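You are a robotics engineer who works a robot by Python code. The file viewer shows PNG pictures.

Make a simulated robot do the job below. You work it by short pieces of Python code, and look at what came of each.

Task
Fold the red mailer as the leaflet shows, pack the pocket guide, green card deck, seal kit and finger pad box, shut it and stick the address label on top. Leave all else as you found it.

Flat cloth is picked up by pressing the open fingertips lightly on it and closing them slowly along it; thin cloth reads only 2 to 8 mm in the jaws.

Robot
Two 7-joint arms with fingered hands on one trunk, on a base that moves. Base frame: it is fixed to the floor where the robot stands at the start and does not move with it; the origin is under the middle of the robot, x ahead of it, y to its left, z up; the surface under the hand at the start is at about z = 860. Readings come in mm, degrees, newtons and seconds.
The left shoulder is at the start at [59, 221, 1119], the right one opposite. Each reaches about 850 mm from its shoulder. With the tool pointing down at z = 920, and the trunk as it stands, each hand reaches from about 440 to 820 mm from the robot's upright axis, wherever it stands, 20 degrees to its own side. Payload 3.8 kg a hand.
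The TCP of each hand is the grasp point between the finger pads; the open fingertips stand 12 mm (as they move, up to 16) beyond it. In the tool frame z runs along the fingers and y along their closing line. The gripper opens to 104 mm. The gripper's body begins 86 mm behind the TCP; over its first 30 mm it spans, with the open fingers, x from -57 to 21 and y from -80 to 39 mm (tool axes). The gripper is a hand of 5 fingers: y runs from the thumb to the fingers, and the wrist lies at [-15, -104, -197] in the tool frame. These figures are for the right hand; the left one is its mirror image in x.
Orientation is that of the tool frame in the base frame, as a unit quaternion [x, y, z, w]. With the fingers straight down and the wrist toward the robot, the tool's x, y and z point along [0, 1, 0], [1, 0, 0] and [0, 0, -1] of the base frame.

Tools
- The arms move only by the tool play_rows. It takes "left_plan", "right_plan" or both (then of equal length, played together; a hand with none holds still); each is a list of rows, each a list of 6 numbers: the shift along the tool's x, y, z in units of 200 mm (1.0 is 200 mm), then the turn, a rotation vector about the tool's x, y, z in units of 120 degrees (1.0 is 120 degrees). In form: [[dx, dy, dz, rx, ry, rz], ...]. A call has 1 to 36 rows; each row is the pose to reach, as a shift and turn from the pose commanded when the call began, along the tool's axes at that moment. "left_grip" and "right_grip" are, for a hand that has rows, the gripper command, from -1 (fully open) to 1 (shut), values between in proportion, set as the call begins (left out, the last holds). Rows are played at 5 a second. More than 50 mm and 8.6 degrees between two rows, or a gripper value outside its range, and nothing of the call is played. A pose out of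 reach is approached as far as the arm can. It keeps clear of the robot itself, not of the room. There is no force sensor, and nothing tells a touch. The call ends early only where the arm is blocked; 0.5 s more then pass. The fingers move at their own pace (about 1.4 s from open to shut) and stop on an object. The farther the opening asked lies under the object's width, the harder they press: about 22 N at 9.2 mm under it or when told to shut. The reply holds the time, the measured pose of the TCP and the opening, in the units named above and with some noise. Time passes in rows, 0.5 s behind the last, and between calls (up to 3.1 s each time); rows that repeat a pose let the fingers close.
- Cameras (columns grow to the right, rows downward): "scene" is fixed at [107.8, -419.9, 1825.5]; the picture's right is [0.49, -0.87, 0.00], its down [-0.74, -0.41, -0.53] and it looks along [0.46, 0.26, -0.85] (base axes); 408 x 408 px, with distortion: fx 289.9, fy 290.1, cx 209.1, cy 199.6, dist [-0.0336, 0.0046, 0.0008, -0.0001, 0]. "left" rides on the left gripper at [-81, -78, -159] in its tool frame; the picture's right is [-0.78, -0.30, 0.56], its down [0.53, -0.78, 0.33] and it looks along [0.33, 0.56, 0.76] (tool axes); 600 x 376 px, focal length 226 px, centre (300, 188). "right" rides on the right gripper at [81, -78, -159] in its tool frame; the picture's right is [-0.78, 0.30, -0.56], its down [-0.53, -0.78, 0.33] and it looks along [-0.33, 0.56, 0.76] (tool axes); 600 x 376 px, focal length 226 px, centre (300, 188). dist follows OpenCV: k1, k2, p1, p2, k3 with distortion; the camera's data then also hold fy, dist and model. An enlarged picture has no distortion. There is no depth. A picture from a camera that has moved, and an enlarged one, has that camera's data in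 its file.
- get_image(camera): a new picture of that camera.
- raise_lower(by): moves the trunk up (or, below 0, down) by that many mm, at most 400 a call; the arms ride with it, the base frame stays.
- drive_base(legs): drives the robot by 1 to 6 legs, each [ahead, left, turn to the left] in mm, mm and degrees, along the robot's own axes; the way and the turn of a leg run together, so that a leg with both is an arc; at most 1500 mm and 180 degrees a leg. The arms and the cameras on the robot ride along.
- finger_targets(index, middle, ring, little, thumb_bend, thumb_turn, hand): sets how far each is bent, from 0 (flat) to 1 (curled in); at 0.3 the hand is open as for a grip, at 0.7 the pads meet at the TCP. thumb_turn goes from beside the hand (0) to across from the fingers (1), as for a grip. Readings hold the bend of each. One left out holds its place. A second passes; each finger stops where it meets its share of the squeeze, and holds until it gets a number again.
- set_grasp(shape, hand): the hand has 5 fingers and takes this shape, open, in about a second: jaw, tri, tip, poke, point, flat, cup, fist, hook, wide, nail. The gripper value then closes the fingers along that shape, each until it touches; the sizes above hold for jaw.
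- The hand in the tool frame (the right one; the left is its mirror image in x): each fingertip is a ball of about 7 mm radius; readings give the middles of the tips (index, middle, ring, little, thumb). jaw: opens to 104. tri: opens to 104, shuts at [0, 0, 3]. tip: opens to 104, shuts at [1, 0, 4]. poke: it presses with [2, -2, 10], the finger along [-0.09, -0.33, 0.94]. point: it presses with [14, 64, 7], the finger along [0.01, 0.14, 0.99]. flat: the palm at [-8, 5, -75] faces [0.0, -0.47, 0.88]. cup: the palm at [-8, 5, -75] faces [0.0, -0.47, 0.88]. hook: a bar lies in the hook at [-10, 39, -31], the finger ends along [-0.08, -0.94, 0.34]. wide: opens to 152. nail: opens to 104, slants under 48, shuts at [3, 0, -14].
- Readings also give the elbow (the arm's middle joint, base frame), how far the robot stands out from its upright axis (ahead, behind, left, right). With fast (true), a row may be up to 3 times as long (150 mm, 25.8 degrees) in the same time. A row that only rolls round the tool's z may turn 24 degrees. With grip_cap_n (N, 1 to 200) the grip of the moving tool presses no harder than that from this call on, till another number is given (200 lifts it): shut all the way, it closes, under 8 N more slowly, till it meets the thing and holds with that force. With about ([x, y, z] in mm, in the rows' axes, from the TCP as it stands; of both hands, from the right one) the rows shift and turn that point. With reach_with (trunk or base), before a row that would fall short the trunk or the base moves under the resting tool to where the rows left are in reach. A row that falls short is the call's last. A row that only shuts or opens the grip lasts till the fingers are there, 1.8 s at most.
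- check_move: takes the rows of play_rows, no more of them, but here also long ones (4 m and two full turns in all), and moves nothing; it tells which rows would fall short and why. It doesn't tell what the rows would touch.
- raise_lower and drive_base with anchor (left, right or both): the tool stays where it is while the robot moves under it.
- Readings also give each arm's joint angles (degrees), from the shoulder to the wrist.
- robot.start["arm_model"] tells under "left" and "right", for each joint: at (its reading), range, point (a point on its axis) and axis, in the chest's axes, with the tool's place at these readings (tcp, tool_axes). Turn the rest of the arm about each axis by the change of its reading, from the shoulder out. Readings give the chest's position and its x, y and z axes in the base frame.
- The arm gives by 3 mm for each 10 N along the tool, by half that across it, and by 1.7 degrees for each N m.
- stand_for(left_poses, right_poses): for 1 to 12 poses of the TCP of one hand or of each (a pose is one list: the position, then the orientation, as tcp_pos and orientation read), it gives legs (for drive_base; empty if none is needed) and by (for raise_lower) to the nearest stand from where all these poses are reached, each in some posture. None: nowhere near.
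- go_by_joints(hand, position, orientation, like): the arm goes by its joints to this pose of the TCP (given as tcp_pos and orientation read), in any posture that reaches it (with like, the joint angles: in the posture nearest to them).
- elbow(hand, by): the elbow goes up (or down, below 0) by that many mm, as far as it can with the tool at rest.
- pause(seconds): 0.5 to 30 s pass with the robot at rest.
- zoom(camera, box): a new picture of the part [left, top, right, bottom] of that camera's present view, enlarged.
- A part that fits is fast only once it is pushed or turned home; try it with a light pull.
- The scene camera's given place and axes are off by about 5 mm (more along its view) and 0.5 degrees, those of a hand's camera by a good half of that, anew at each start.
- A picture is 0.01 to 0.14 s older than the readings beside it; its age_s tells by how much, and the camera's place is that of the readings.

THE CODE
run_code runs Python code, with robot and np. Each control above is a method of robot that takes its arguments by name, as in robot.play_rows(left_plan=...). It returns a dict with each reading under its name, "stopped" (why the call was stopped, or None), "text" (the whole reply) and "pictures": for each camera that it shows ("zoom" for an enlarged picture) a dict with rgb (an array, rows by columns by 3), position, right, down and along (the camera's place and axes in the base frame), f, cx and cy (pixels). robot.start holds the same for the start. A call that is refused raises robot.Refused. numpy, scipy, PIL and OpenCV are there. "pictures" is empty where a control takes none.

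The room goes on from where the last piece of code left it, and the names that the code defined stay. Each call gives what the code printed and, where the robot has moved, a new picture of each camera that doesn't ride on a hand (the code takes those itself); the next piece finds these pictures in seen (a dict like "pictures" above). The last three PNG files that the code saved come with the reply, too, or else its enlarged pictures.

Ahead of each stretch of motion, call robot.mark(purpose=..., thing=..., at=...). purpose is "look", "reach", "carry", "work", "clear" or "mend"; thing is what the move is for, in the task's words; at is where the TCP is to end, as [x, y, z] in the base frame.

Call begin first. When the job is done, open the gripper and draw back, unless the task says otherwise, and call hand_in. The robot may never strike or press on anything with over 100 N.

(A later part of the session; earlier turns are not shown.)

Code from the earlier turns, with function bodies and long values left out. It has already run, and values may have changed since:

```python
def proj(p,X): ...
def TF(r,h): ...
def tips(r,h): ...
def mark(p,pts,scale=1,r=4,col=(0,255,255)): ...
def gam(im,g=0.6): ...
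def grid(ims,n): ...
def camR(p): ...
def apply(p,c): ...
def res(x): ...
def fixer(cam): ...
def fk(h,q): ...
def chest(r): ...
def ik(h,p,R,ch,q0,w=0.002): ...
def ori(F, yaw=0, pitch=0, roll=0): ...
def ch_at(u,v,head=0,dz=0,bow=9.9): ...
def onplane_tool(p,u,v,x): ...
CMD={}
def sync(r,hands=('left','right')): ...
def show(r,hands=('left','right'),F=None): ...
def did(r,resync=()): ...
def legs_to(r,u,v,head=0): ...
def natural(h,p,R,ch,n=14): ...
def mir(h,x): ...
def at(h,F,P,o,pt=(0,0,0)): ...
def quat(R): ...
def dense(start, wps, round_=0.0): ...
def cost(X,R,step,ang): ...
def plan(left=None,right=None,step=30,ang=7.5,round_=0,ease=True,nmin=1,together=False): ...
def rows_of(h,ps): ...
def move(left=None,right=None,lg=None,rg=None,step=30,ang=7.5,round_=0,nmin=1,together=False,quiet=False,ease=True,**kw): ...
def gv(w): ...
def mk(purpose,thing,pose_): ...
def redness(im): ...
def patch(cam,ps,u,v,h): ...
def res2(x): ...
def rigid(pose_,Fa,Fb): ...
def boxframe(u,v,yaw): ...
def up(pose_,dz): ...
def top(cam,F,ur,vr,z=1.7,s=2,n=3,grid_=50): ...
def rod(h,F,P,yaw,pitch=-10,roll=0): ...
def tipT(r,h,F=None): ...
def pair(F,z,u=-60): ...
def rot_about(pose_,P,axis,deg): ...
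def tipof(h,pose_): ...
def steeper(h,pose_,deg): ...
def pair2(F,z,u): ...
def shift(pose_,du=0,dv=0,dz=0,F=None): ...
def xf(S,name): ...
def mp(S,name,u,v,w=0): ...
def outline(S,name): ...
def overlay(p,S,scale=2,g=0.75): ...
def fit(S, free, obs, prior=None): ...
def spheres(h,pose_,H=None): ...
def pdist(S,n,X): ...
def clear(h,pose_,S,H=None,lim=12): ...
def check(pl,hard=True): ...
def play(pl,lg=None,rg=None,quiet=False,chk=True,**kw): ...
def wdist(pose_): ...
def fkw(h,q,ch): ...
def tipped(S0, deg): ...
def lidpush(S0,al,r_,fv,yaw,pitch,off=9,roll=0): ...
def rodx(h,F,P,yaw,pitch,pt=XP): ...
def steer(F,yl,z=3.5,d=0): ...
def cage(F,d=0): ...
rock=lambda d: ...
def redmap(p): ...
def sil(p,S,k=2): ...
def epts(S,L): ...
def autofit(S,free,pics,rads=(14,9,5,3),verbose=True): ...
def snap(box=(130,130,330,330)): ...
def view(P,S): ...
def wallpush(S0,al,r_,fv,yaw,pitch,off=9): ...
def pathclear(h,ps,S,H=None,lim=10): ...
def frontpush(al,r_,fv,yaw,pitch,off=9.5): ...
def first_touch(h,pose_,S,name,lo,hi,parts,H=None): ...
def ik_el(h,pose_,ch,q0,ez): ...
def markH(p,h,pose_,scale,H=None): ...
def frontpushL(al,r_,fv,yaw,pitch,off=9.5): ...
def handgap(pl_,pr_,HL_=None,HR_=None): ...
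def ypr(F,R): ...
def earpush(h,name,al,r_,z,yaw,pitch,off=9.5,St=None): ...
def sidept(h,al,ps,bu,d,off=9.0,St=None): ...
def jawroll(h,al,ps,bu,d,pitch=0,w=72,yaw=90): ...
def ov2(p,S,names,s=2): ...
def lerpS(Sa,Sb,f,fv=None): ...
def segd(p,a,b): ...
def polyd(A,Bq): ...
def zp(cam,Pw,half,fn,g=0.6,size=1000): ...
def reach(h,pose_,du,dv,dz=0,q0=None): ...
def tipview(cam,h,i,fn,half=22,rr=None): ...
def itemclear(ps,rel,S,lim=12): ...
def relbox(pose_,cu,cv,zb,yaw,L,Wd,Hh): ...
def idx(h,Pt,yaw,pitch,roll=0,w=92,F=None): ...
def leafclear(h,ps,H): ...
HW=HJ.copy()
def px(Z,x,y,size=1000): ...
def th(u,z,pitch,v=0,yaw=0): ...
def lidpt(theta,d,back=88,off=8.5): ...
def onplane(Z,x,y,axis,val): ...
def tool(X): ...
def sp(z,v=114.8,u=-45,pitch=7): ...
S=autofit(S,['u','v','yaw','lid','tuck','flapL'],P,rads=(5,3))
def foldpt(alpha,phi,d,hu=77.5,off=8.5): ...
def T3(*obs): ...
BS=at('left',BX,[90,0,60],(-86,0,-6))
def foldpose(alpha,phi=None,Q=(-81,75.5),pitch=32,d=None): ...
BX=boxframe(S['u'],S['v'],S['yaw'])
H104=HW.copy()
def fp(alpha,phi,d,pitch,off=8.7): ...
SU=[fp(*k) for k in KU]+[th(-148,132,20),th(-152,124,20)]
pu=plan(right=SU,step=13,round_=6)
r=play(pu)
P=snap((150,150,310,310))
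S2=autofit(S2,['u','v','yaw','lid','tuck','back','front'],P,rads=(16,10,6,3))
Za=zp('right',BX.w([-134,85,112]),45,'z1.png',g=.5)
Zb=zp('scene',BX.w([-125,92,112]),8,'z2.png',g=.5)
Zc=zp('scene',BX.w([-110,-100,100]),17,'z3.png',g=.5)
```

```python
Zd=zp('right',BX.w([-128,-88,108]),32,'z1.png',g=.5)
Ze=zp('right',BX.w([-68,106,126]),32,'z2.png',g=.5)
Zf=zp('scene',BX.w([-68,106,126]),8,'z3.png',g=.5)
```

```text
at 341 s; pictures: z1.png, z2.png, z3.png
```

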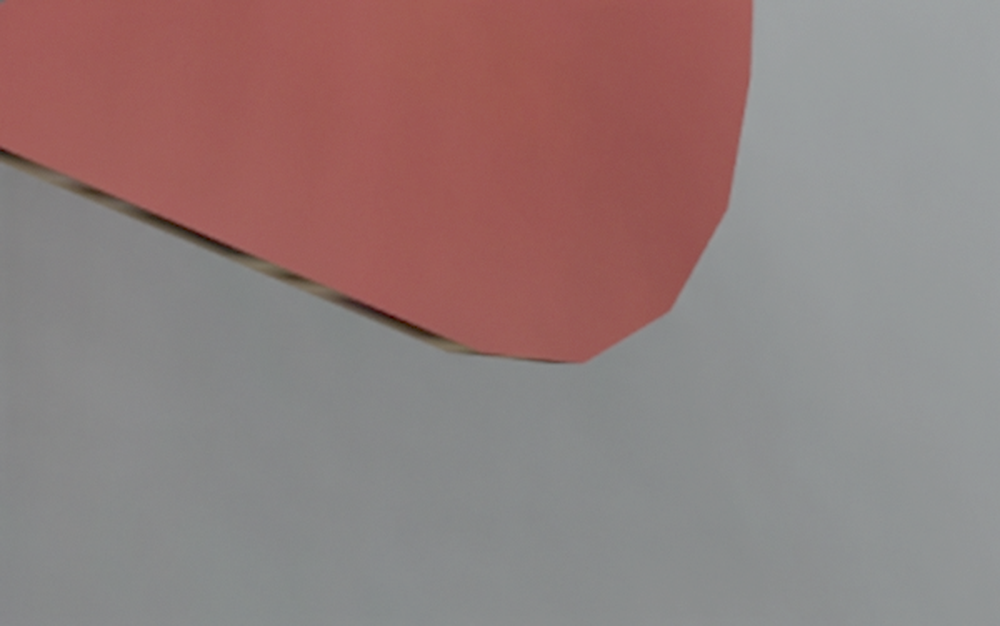

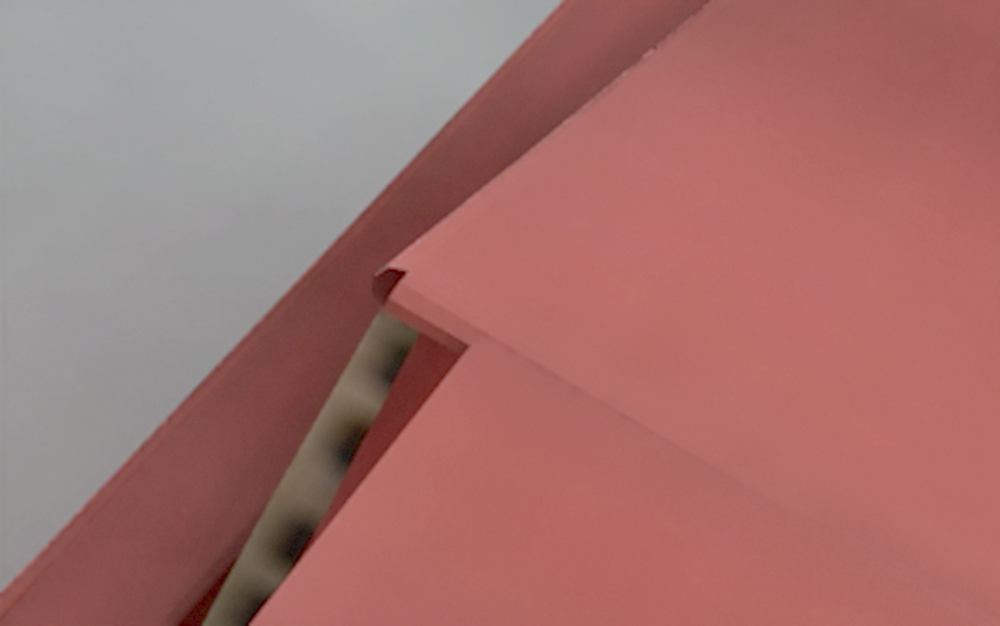

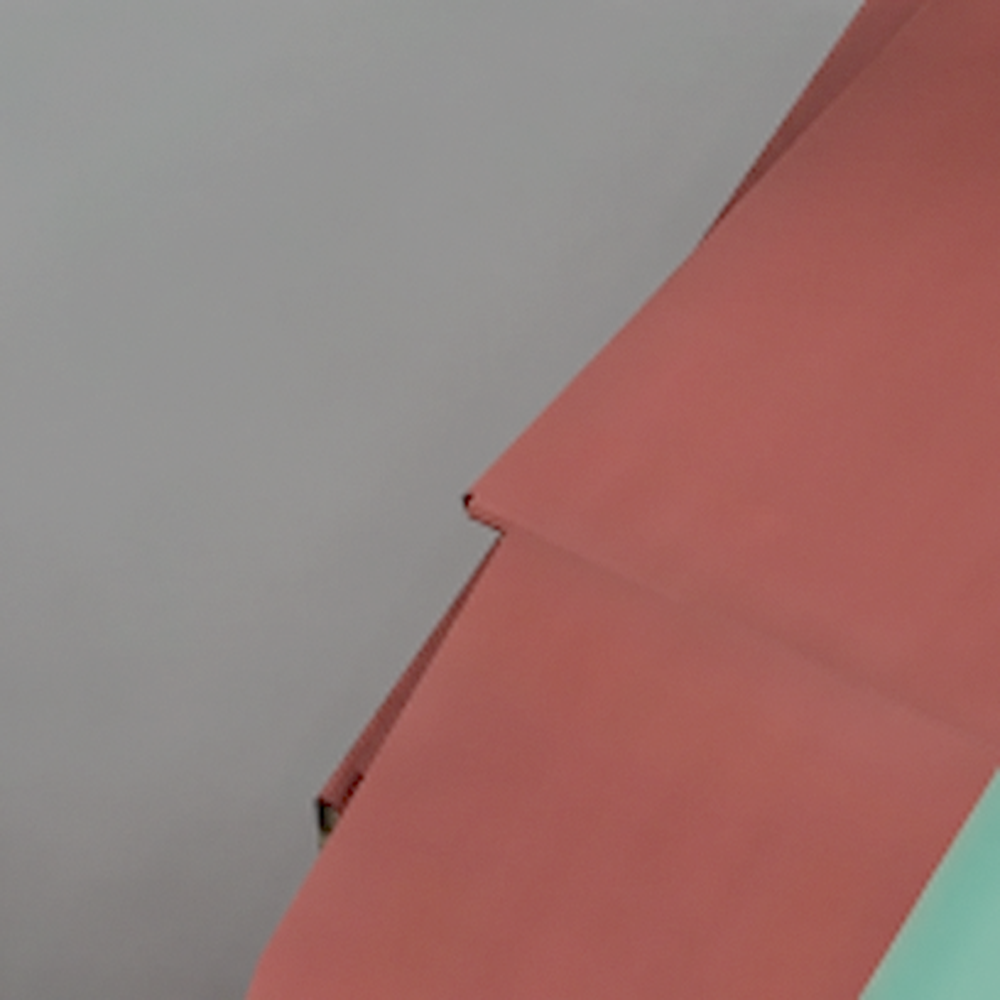

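```python
print('crease L',T3((Ze,470,346),(Zf,503,533)))
print('R c1',T3((Zd,585,361),(Zc,383,580)),'c2',T3((Zd,670,311),(Zc,456,574)),'c3',T3((Zd,728,208),(Zc,528,538)))
for z in (102,105,108,111):
    a=onplane(Za,386,291,2,z); b=onplane(Zd,585,361,2,z); a2=onplane(Zb,473,601,2,z); b2=onplane(Zc,383,580,2,z)
    c=onplane(Za,316,169,2,z+1); d=onplane(Zd,670,311,2,z+1); c2=onplane(Zb,433,523,2,z+1); d2=onplane(Zc,456,574,2,z+1)
    print(z,a.round(1),b.round(1),np.linalg.norm(a-b).round(1),np.linalg.norm(a2-b2).round(1),'|',np.linalg.norm(c-d).round(1),np.linalg.norm(c2-d2).round(1))
tt=tips(r,'right')[4]; print(BX.l(tt).round(1), proj(P[1],tt[None])*2)
```

```text
crease L (array([-68.9, 105.7, 123.2]), array([0.8, 0.8]))
R c1 (array([-128.7,  -94.4,  108.9]), array([0.2, 0.2])) c2 (array([-124.4, -101. ,  110.3]), array([0.1, 0.1])) c3 (array([-117.2, -105.8,  111.8]), array([0.2, 0.2]))
102 [-130.    91.3  102. ] [-124.8 -102.1  102. ] 193.5 185.6 | 208.5 199.3
105 [-131.7   91.2  105. ] [-126.6  -98.7  105. ] 190.0 185.0 | 204.7 198.6
108 [-133.4   91.1  108. ] [-128.4  -95.4  108. ] 186.5 184.3 | 200.9 197.9
111 [-135.1   90.9  111. ] [-130.2  -92.   111. ] 183.0 183.7 | 197.1 197.2
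[-151.    -0.   122.1] [[542.75 614.27]]
at 341 s; pictures: none, as the robot has not moved
```

```python
def chain(tu,tz,H=(76.5,77)):
    w=np.array([H[0]-tu,tz-H[1]]); L=np.linalg.norm(w)
    g=np.arccos((152.5**2+69.5**2-L**2)/(2*152.5*69.5)); a=np.arctan2(w[1],w[0])+np.arcsin(69.5*np.sin(g)/L)
    return np.degrees(a),180-np.degrees(g)
KP=[(-146,108,15),(-139,107.5,15),(-125,102,19),(-110,96,24),(-95,91,29),(-82,87,32)]
PUSH=[th(*k) for k in KP]
pp=plan(right=PUSH,step=10)
print(len(pp['right']),check(pp,hard=False))
for k,p_ in zip(KP[1:]+[(-77,86,33)],PUSH[1:]+[th(-77,86,33)]):
    a_,b_=chain(k[0]+7,k[1]+1.5); Sx=dict(S); Sx.update(lid=89.5-a_,tuck=b_)
    X,rad=spheres('right',p_,H104); d=np.minimum(pdist(Sx,'tuck',X),pdist(Sx,'lid',X))-rad
    print(k,round(a_),round(b_),'fingers',d[:15].min().round(),'thumb',d[17:21].round(),'palm',d[21:].min().round(),handgap(BS,p_,HW,H104))
```

```text
9 True
(-139, 107.5, 15) 21 39 fingers 14.0 thumb [-1. 12. 35. 53.] palm 58.0 75.0
(-125, 102, 19) 26 60 fingers 11.0 thumb [-1. 13. 33. 46.] palm 44.0 70.0
(-110, 96, 24) 29 78 fingers 14.0 thumb [-2. 13. 31. 39.] palm 36.0 66.0
(-95, 91, 29) 30 92 fingers 20.0 thumb [-2. 13. 28. 32.] palm 30.0 59.0
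(-82, 87, 32) 31 104 fingers 26.0 thumb [-2. 13. 24. 23.] palm 27.0 49.0
(-77, 86, 33) 31 108 fingers 28.0 thumb [-2. 12. 22. 19.] palm 26.0 45.0
at 341 s; pictures: scene
```

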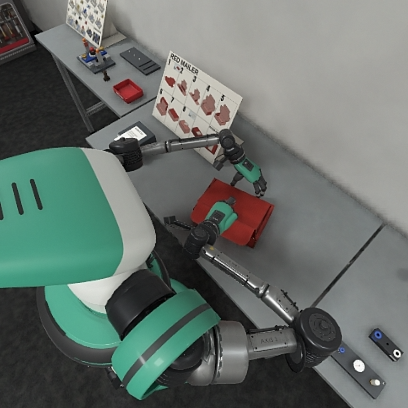

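```python
KP=[(-146,109,15),(-139,108.3,15),(-125,103,18),(-110,97,21),(-95,92,23),(-82,88,24)]
PUSH=[th(*k) for k in KP]
mk('work','lid tuck',PUSH[-1])
r=move(right=PUSH,step=9)
print(BX.l(tips(r,'right'))[[0,4]].round(1),BX.l(tips(r,'left'))[[0,4]].round(1))
P=snap((150,150,310,310))
S2=dict(S); S2.update(lid=58.5,tuck=104)
view(P,S2)
Zd=zp('right',tips(r,'right')[4],40,'z3.png',g=.5)
```

```text
t 343.7 stopped None
left tcp [296.3  15.   61.1] lag [ 1.7 -0.6  1.1] rot [-0.1  0.2  0.2] w 90.2 q [ 59.  29. -58.  73.  84. -66. -37.]
right tcp [180.  -16.7 113.4] lag [-1.4  0.6 -1.2] rot [-0.   0.3  0.1] w 98.9 q [ 69.  36. -95. 128.   2. -77.  86.]
[[ 23.9  11.9 132.6]
 [-81.9   0.8  88.8]] [[ 87.  -52.3  57.2]
 [ 86.3  53.3  57.7]]
at 344 s; pictures: scene, z1.png, z2.png, z3.png
```

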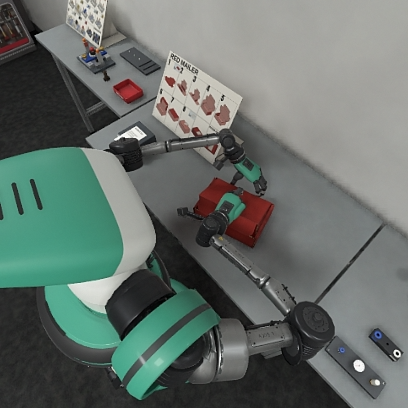

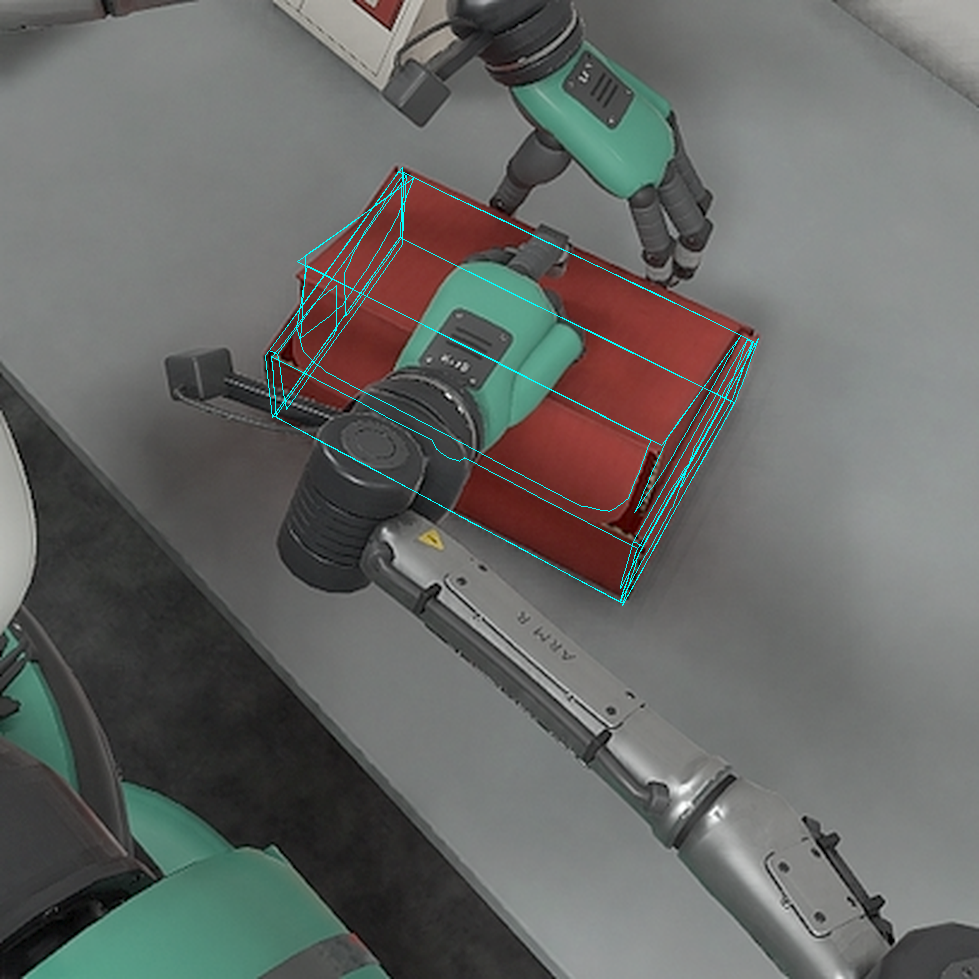

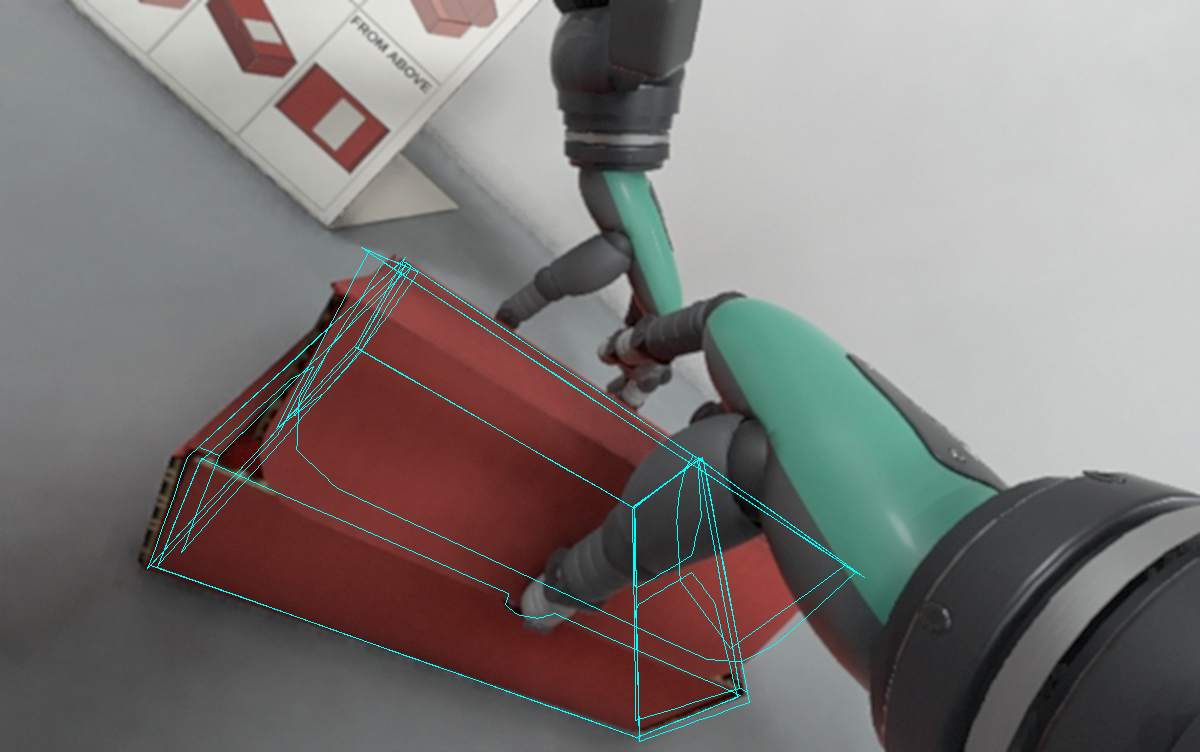

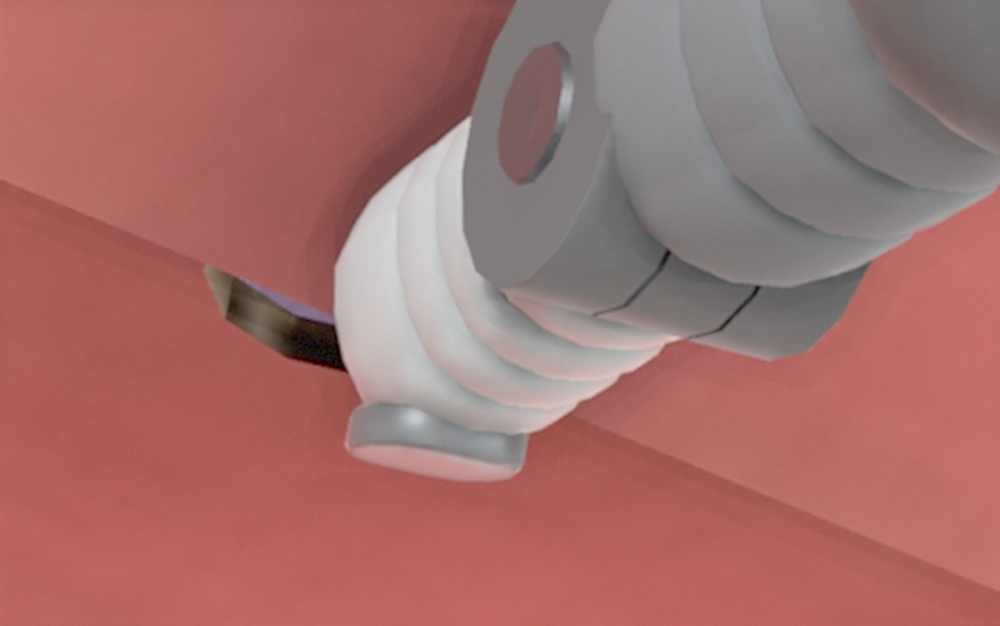

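```python
print(r['right_fingertips'],r['right_bend'])
Za=zp('right',BX.w([-76,98,78]),38,'z1.png',g=.5)
Zb=zp('scene',BX.w([-74,100,85]),8,'z2.png',g=.5)
Zc=zp('scene',BX.w([-70,-100,95]),8,'z3.png',g=.5)
```

```text
[[9.4, 56.7, 3.9], [-8.5, 58.8, 3.8], [-24.8, -6.3, -55.5], [-37.5, -8.3, -62.0], [-1.5, -57.8, 1.5]] [0.31, 0.3, 0.95, 0.96, 0.32, 0.98]
at 344 s; pictures: z1.png, z2.png, z3.png
```

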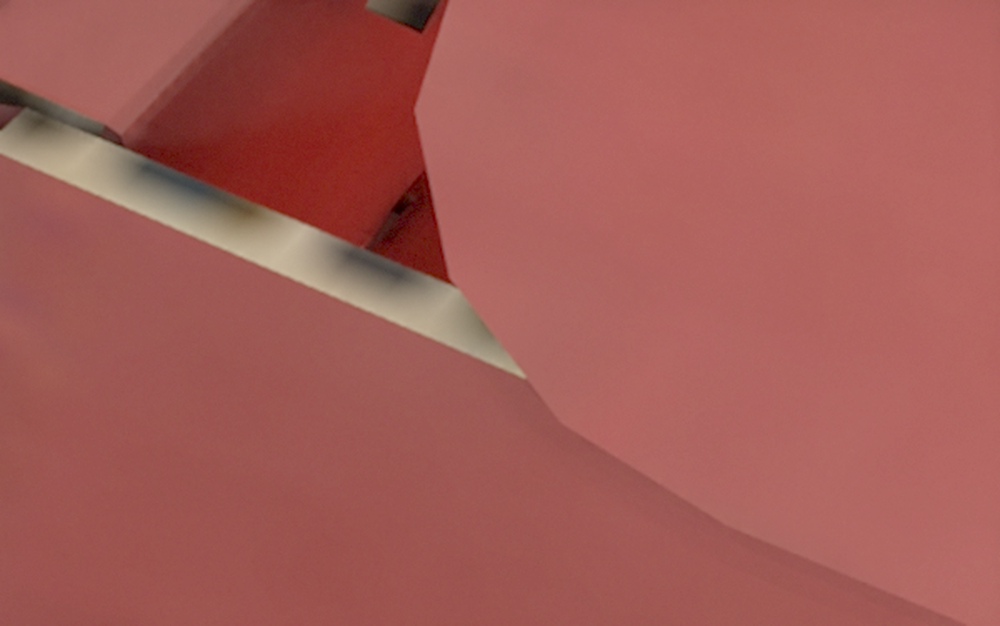

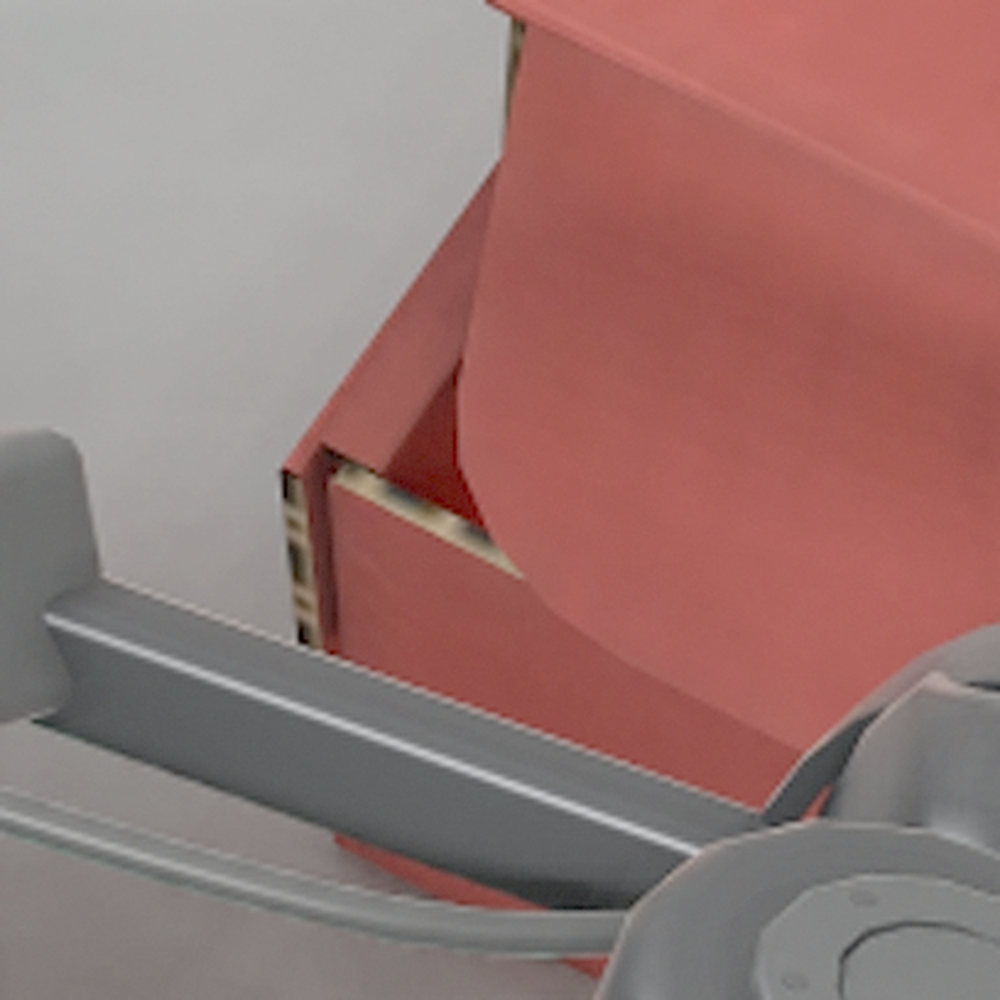

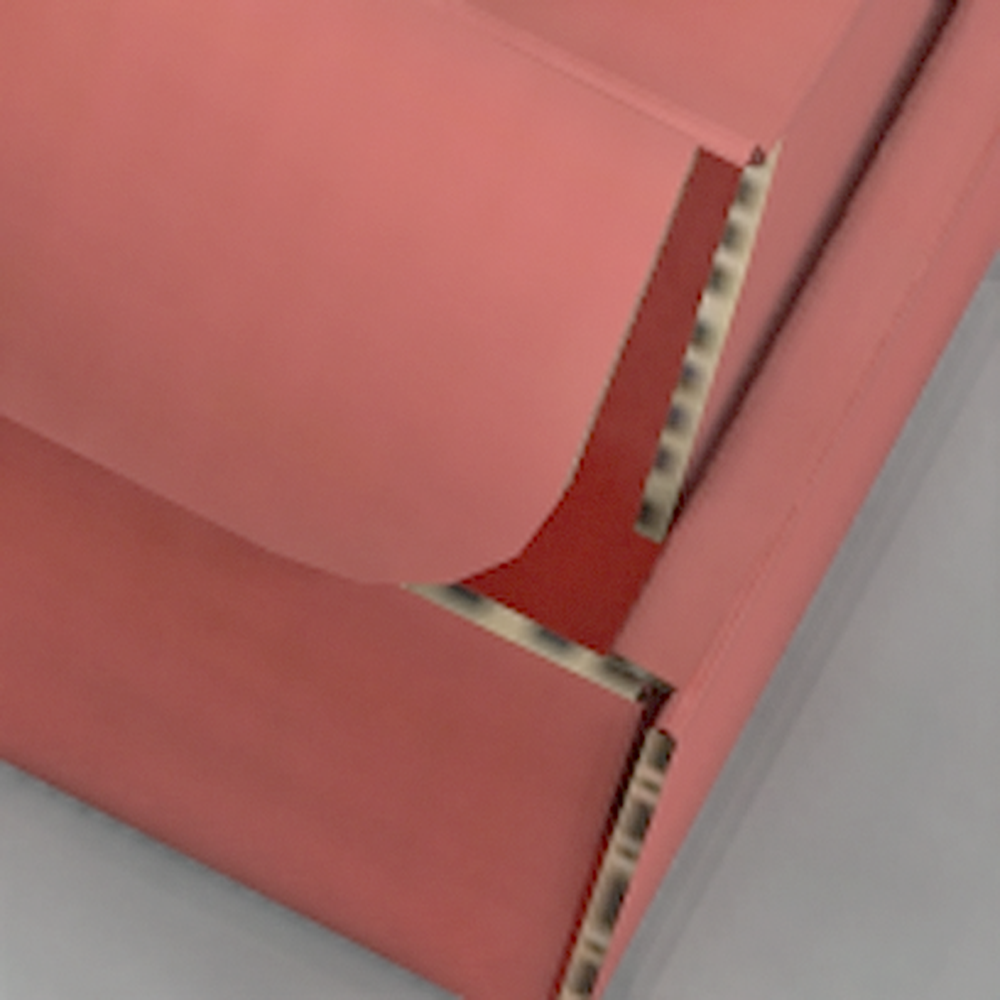

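```python
print('c0',T3((Za,726,526),(Zb,608,652)),'c1',T3((Za,560,422),(Zb,545,605)),'c2',T3((Za,450,278),(Zb,490,537)),'c3',T3((Za,414,110),(Zb,460,462)))
print('wall outer top',T3((Za,526,379),(Zb,524,580)))
print('wall outer top on z',onplane(Za,0,153,2,74.5).round(1),onplane(Za,526,379,2,74.5).round(1),onplane(Zb,334,485,2,74.5).round(1),onplane(Zc,637,702,2,74.5).round(1))
print('wall inner top on z',onplane(Za,455,287,2,74.5).round(1))
for z in (72,75,78,81): print(z,onplane(Za,726,526,2,z).round(1),onplane(Zb,608,652,2,z).round(1),onplane(Zc,270,550,2,z).round(1),onplane(Zd,205,265,2,z).round(1))
print('crease L',T3((P[1],352*1000/1200,297*1000/1200),(Zb,527,25)))
```

```text
c0 (array([-79.9,  84.7,  77.2]), array([0.6, 0.6])) c1 (array([-77.2,  93.4,  74.6]), array([0.4, 0.4])) c2 (array([-74.9, 100.9,  77.6]), array([0.3, 0.3])) c3 (array([-71.6, 106. ,  83. ]), array([0.1, 0.1]))
wall outer top (array([-77.2,  95.7,  77.1]), array([0.6, 0.6]))
wall outer top on z [-76.5 118.7  74.5] [-76.3  95.6  74.5] [-75.9 118.   74.5] [ -71.8 -117.3   74.5]
wall inner top on z [-73.6 100.6  74.5]
72 [-77.6  84.6  72. ] [-76.9  86.6  72. ] [-74.2 -81.8  72. ] [-76.5  11.6  72. ]
75 [-79.3  84.5  75. ] [-78.2  85.7  75. ] [-75.6 -82.2  75. ] [-78.3  13.   75. ]
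78 [-81.   84.5  78. ] [-79.6  84.7  78. ] [-77.  -82.5  78. ] [-80.   14.4  78. ]
81 [-82.7  84.5  81. ] [-81.   83.8  81. ] [-78.4 -82.9  81. ] [-81.7  15.8  81. ]
crease L (array([-56.4, 106.2, 140.8]), array([0.5, 0.5]))
at 344 s; pictures: none, as the robot has not moved
```

```python
PU2=[th(-84,91.5,24),th(-83,96.5,24),th(-79,97.5,24),th(-74.5,97.5,24)]
mk('work','lid tuck',PU2[-1])
r=play({'right':PU2})
print(BX.l(tips(r,'right'))[[0,4]].round(1),BX.l(tips(r,'left'))[[0,4]].round(1))
Za=zp('right',BX.w([-76,98,78]),38,'z1.png',g=.5)
Zd=zp('right',tips(r,'right')[4]+np.array([0,0,-10]),50,'z2.png',g=.5)
Zc=zp('scene',BX.w([-70,-100,95]),8,'z3.png',g=.5)
```

```text
t 345.1 stopped None
left tcp [294.8  15.7  61.3] lag [0.2 0.2 1.3] rot [-0.1  0.3  0.2] w 90.9 q [ 59.  29. -58.  74.  84. -66. -36.]
right tcp [188.5 -16.5 123. ] lag [-0.1 -1.3 -1.1] rot [0.  0.3 0.2] w 97.8 q [ 69.  36. -93. 127.   4. -76.  84.]
[[ 32.1   9.8 142.3]
 [-74.3   0.3  98.2]] [[ 87.8 -49.9  57.6]
 [ 87.6  50.   56.2]]
at 346 s; pictures: scene, z1.png, z2.png, z3.png
```

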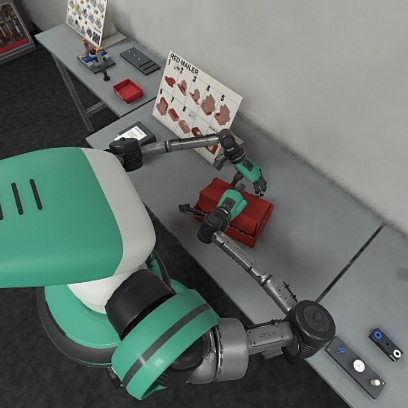

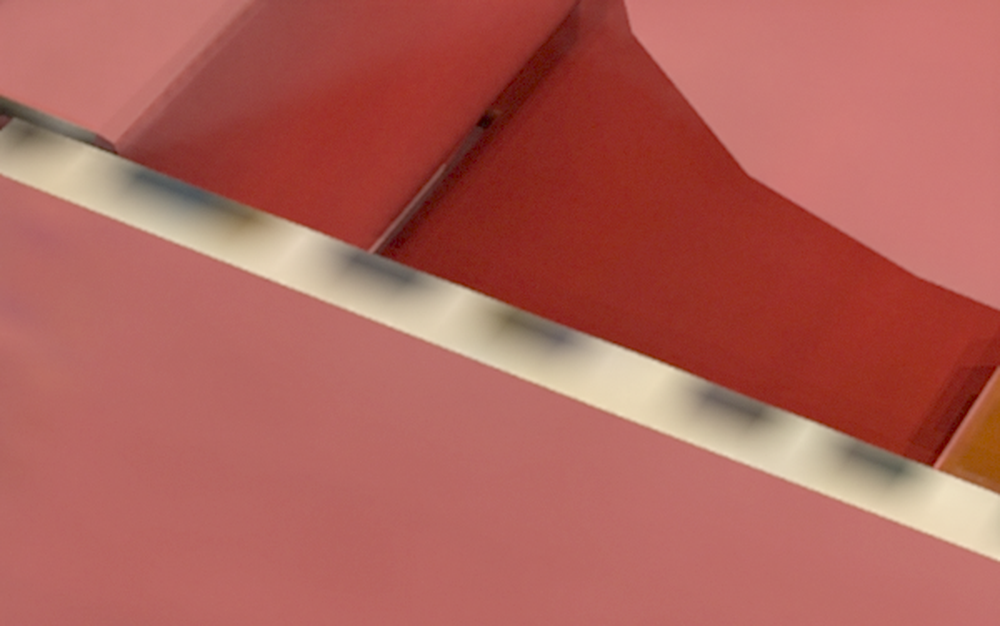

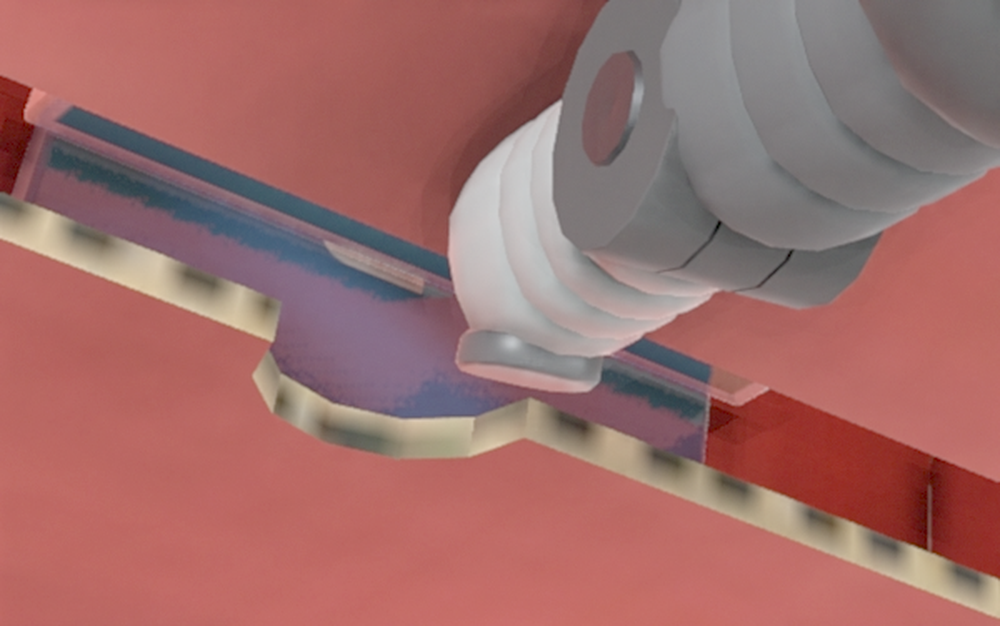

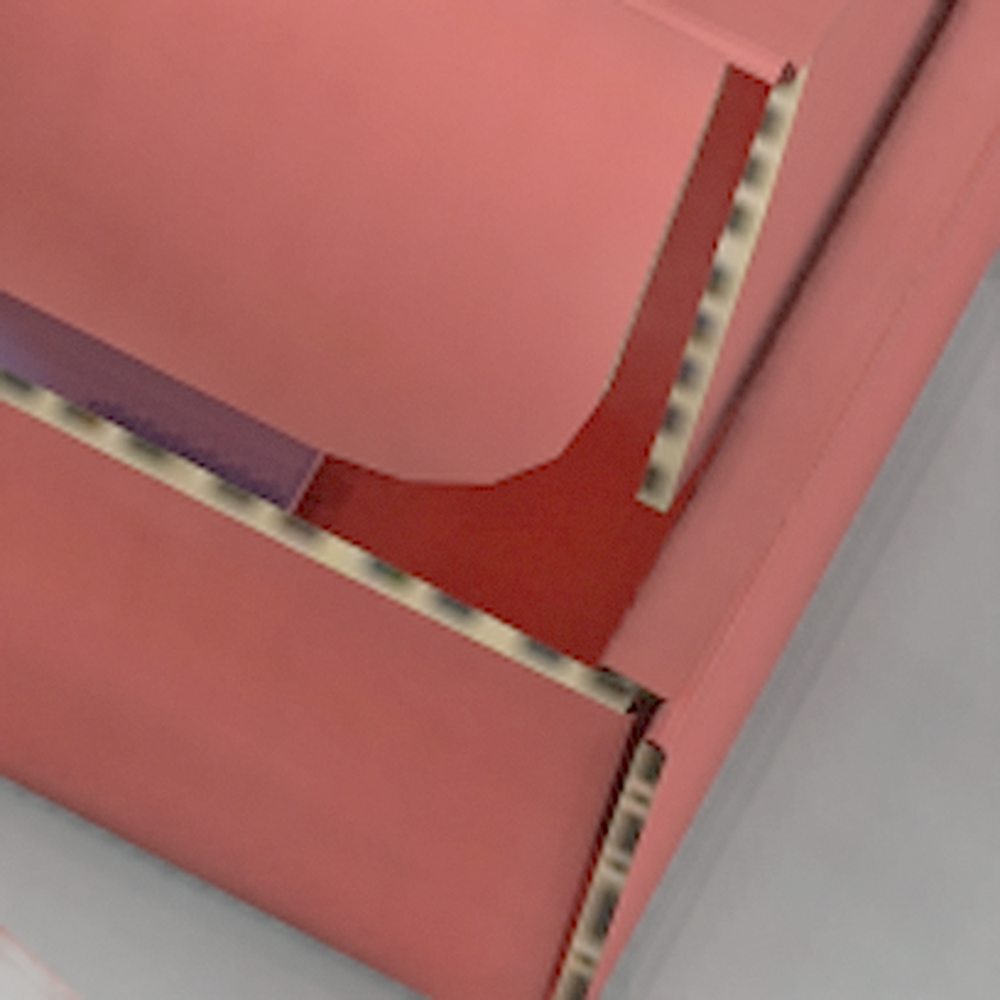

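```python
for z in (80,83,86): print(z,onplane(Za,915,276,2,z).round(1),onplane(Zc,325,453,2,z).round(1))
print('wall inner',onplane(Za,940,470,2,74.5).round(1),onplane(Zc,295,513,2,74.5).round(1),'notch',onplane(Zd,275,343,2,74.5).round(1),onplane(Zd,527,438,2,74.5).round(1))
PU3=[th(-74.8,92,24),th(-75.4,86,24),th(-76,81,24)]
print([check({'right':PU3},hard=False)])
```

```text
80 [-67.9  84.3  80. ] [-66.8 -82.7  80. ]
83 [-69.6  84.2  83. ] [-68.2 -83.   83. ]
86 [-71.3  84.2  86. ] [-69.6 -83.4  86. ]
wall inner [-73.2  78.3  74.5] [-70.9 -82.4  74.5] notch [-75.2  11.   74.5] [-74.8 -11.3  74.5]
[True]
at 346 s; pictures: scene
```

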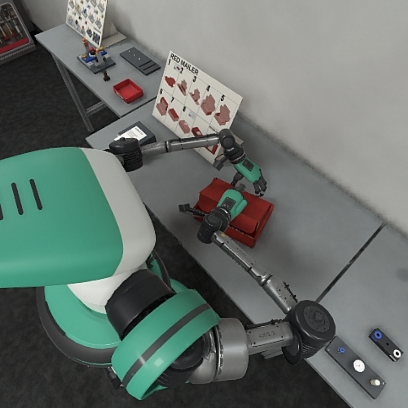

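```python
mk('work','lid tuck',PU3[-1])
r=play({'right':[th(-74.5,92,24),th(-75,86,24),th(-75.6,81,24)]})
print(BX.l(tips(r,'right'))[[0,1,4]].round(1),BX.l(tips(r,'left'))[[0,4]].round(1))
Za=zp('right',BX.w([-76,98,78]),38,'z1.png',g=.5)
Zd=zp('right',tips(r,'right')[4]+np.array([0,0,-5]),50,'z2.png',g=.5)
Zc=zp('scene',BX.w([-70,-100,95]),8,'z3.png',g=.5)
```

```text
t 346.6 stopped None
left tcp [294.8  16.2  61.1] lag [0.2 0.7 1.1] rot [-0.1  0.3  0.2] w 92.0 q [ 59.  29. -58.  74.  84. -67. -36.]
right tcp [188.7 -16.  107.3] lag [ 1.2 -0.5 -0.3] rot [0.1 0.1 0.2] w 97.7 q [ 69.  35. -95. 126.   2. -75.  86.]
[[ 32.4  10.1 126.7]
 [ 34.3  -7.8 127.6]
 [-74.2   2.2  81.9]] [[ 88.  -51.4  57.9]
 [ 86.6  53.6  56.7]]
at 349 s; pictures: scene, z1.png, z2.png, z3.png
```

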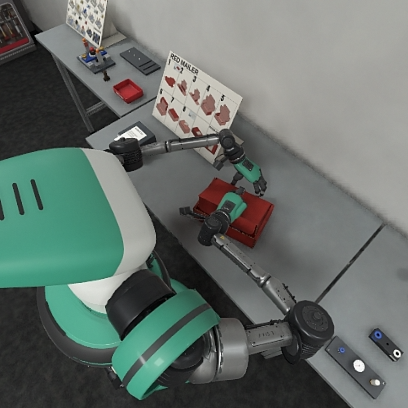

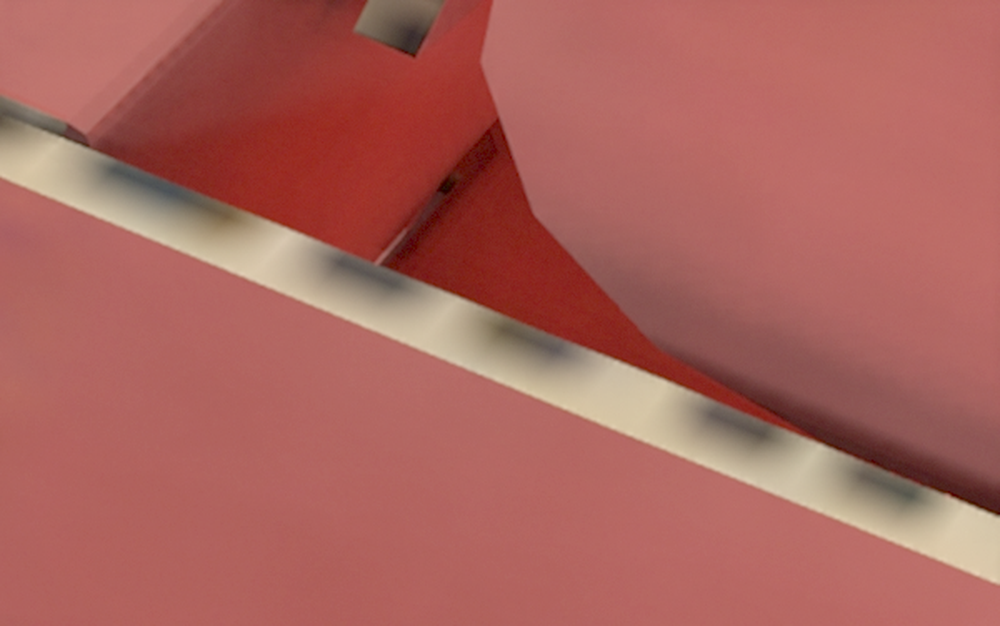

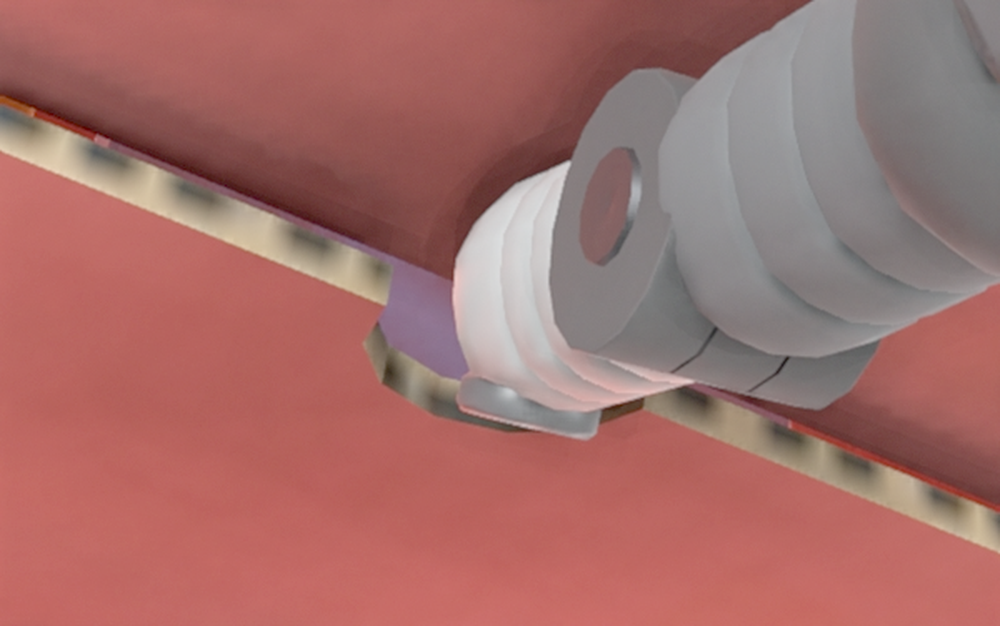

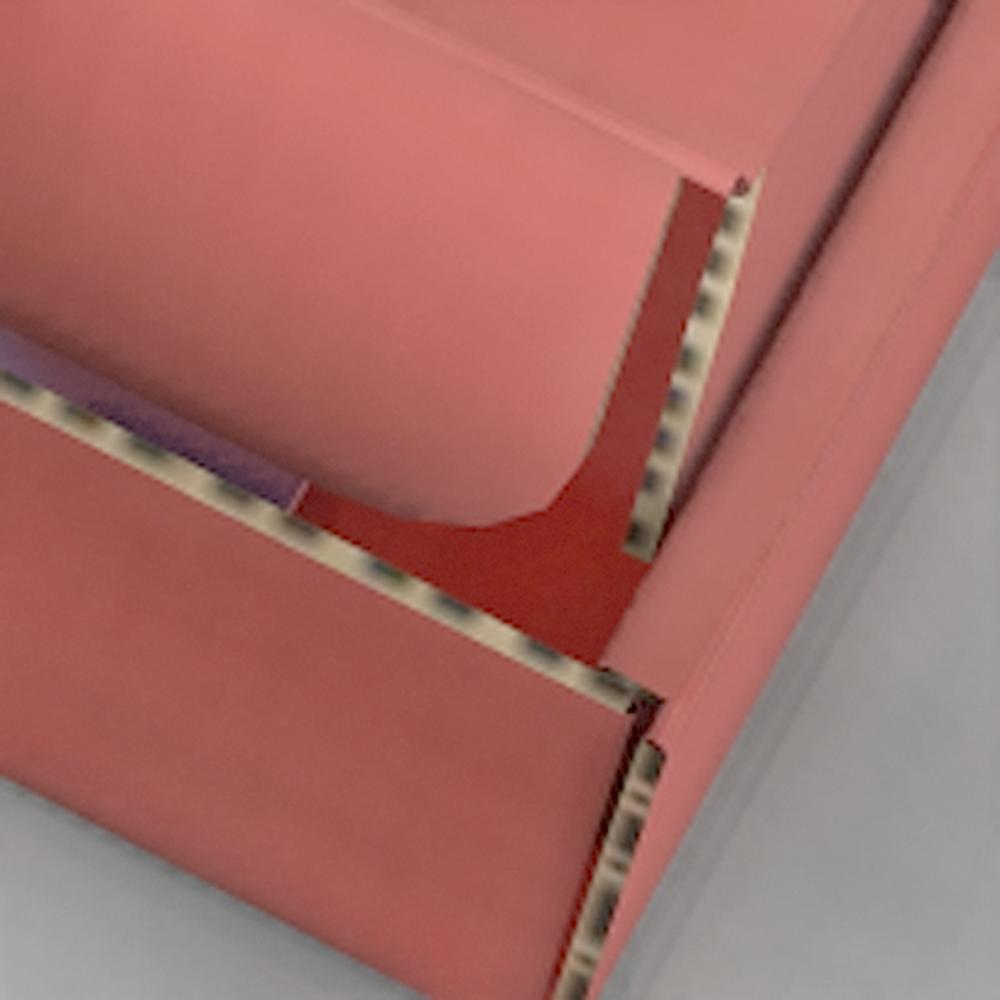

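```python
FM=(1,58.5,4.0)
def fm(u,z,pitch,v=0): return at('right',BX,[u,v,z],(0,pitch),FM)
print(BX.l(CMD['right'][0]+CMD['right'][1]@np.array(FM)).round(1))
LP=[fm(18,131,24),fm(-10,136,22),fm(-22,131,21),fm(-29,112,20),fm(-33,96,19),fm(-34,85.5,18)]
pp=plan(right=LP,step=14,round_=4)
print(len(pp['right']),check(pp,hard=False))
Sx=dict(S); Sx.update(lid=67.5,tuck=104)
for p_ in pp['right'][:5]: print(BX.l(p_[0]+p_[1]@np.array(FM)).round(),clear('right',p_,Sx,H104,lim=8))
mk('work','lid',LP[-1])
r=play(pp)
print(BX.l(tips(r,'right'))[[0,1,4]].round(1),BX.l(tips(r,'left'))[[0,4]].round(1))
Za=zp('right',BX.w([-76,104,76]),38,'z1.png',g=.5)
Zs=zp('scene',BX.w([0,0,70]),55,'z2.png',g=.6)
Zc=zp('scene',BX.w([-70,-100,70]),8,'z3.png',g=.5)
```

```text
[ 33.1   2.4 127.7]
9 True
[ 26.   1. 129.] {'front': (5.7, 17), 'tuck': (2.0, 17)}
[ 13.  -0. 132.] {}
[  1.  -0. 134.] {}
[-11.  -0. 135.] {}
[-22.  -0. 130.] {'lid': (5.3, 5)}
t 353.0 stopped None
left tcp [294.4  15.8  61. ] lag [-0.2  0.2  1. ] rot [-0.1  0.2  0.1] w 93.2 q [ 59.  29. -58.  74.  84. -66. -36.]
right tcp [123.1 -35.8  70.5] lag [ 0.8  1.7 -0.7] rot [ 0.1 -0.1  0. ] w 98.6 q [  64.   39. -100.  133.   -1.  -81.   88.]
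[[ -32.8    9.3   85.5]
 [ -30.8   -8.9   84.6]
 [-145.5    0.2   50.2]] [[ 86.2 -53.   57.9]
 [ 84.7  54.3  58.2]]
at 353 s; pictures: scene, z1.png, z2.png, z3.png
```

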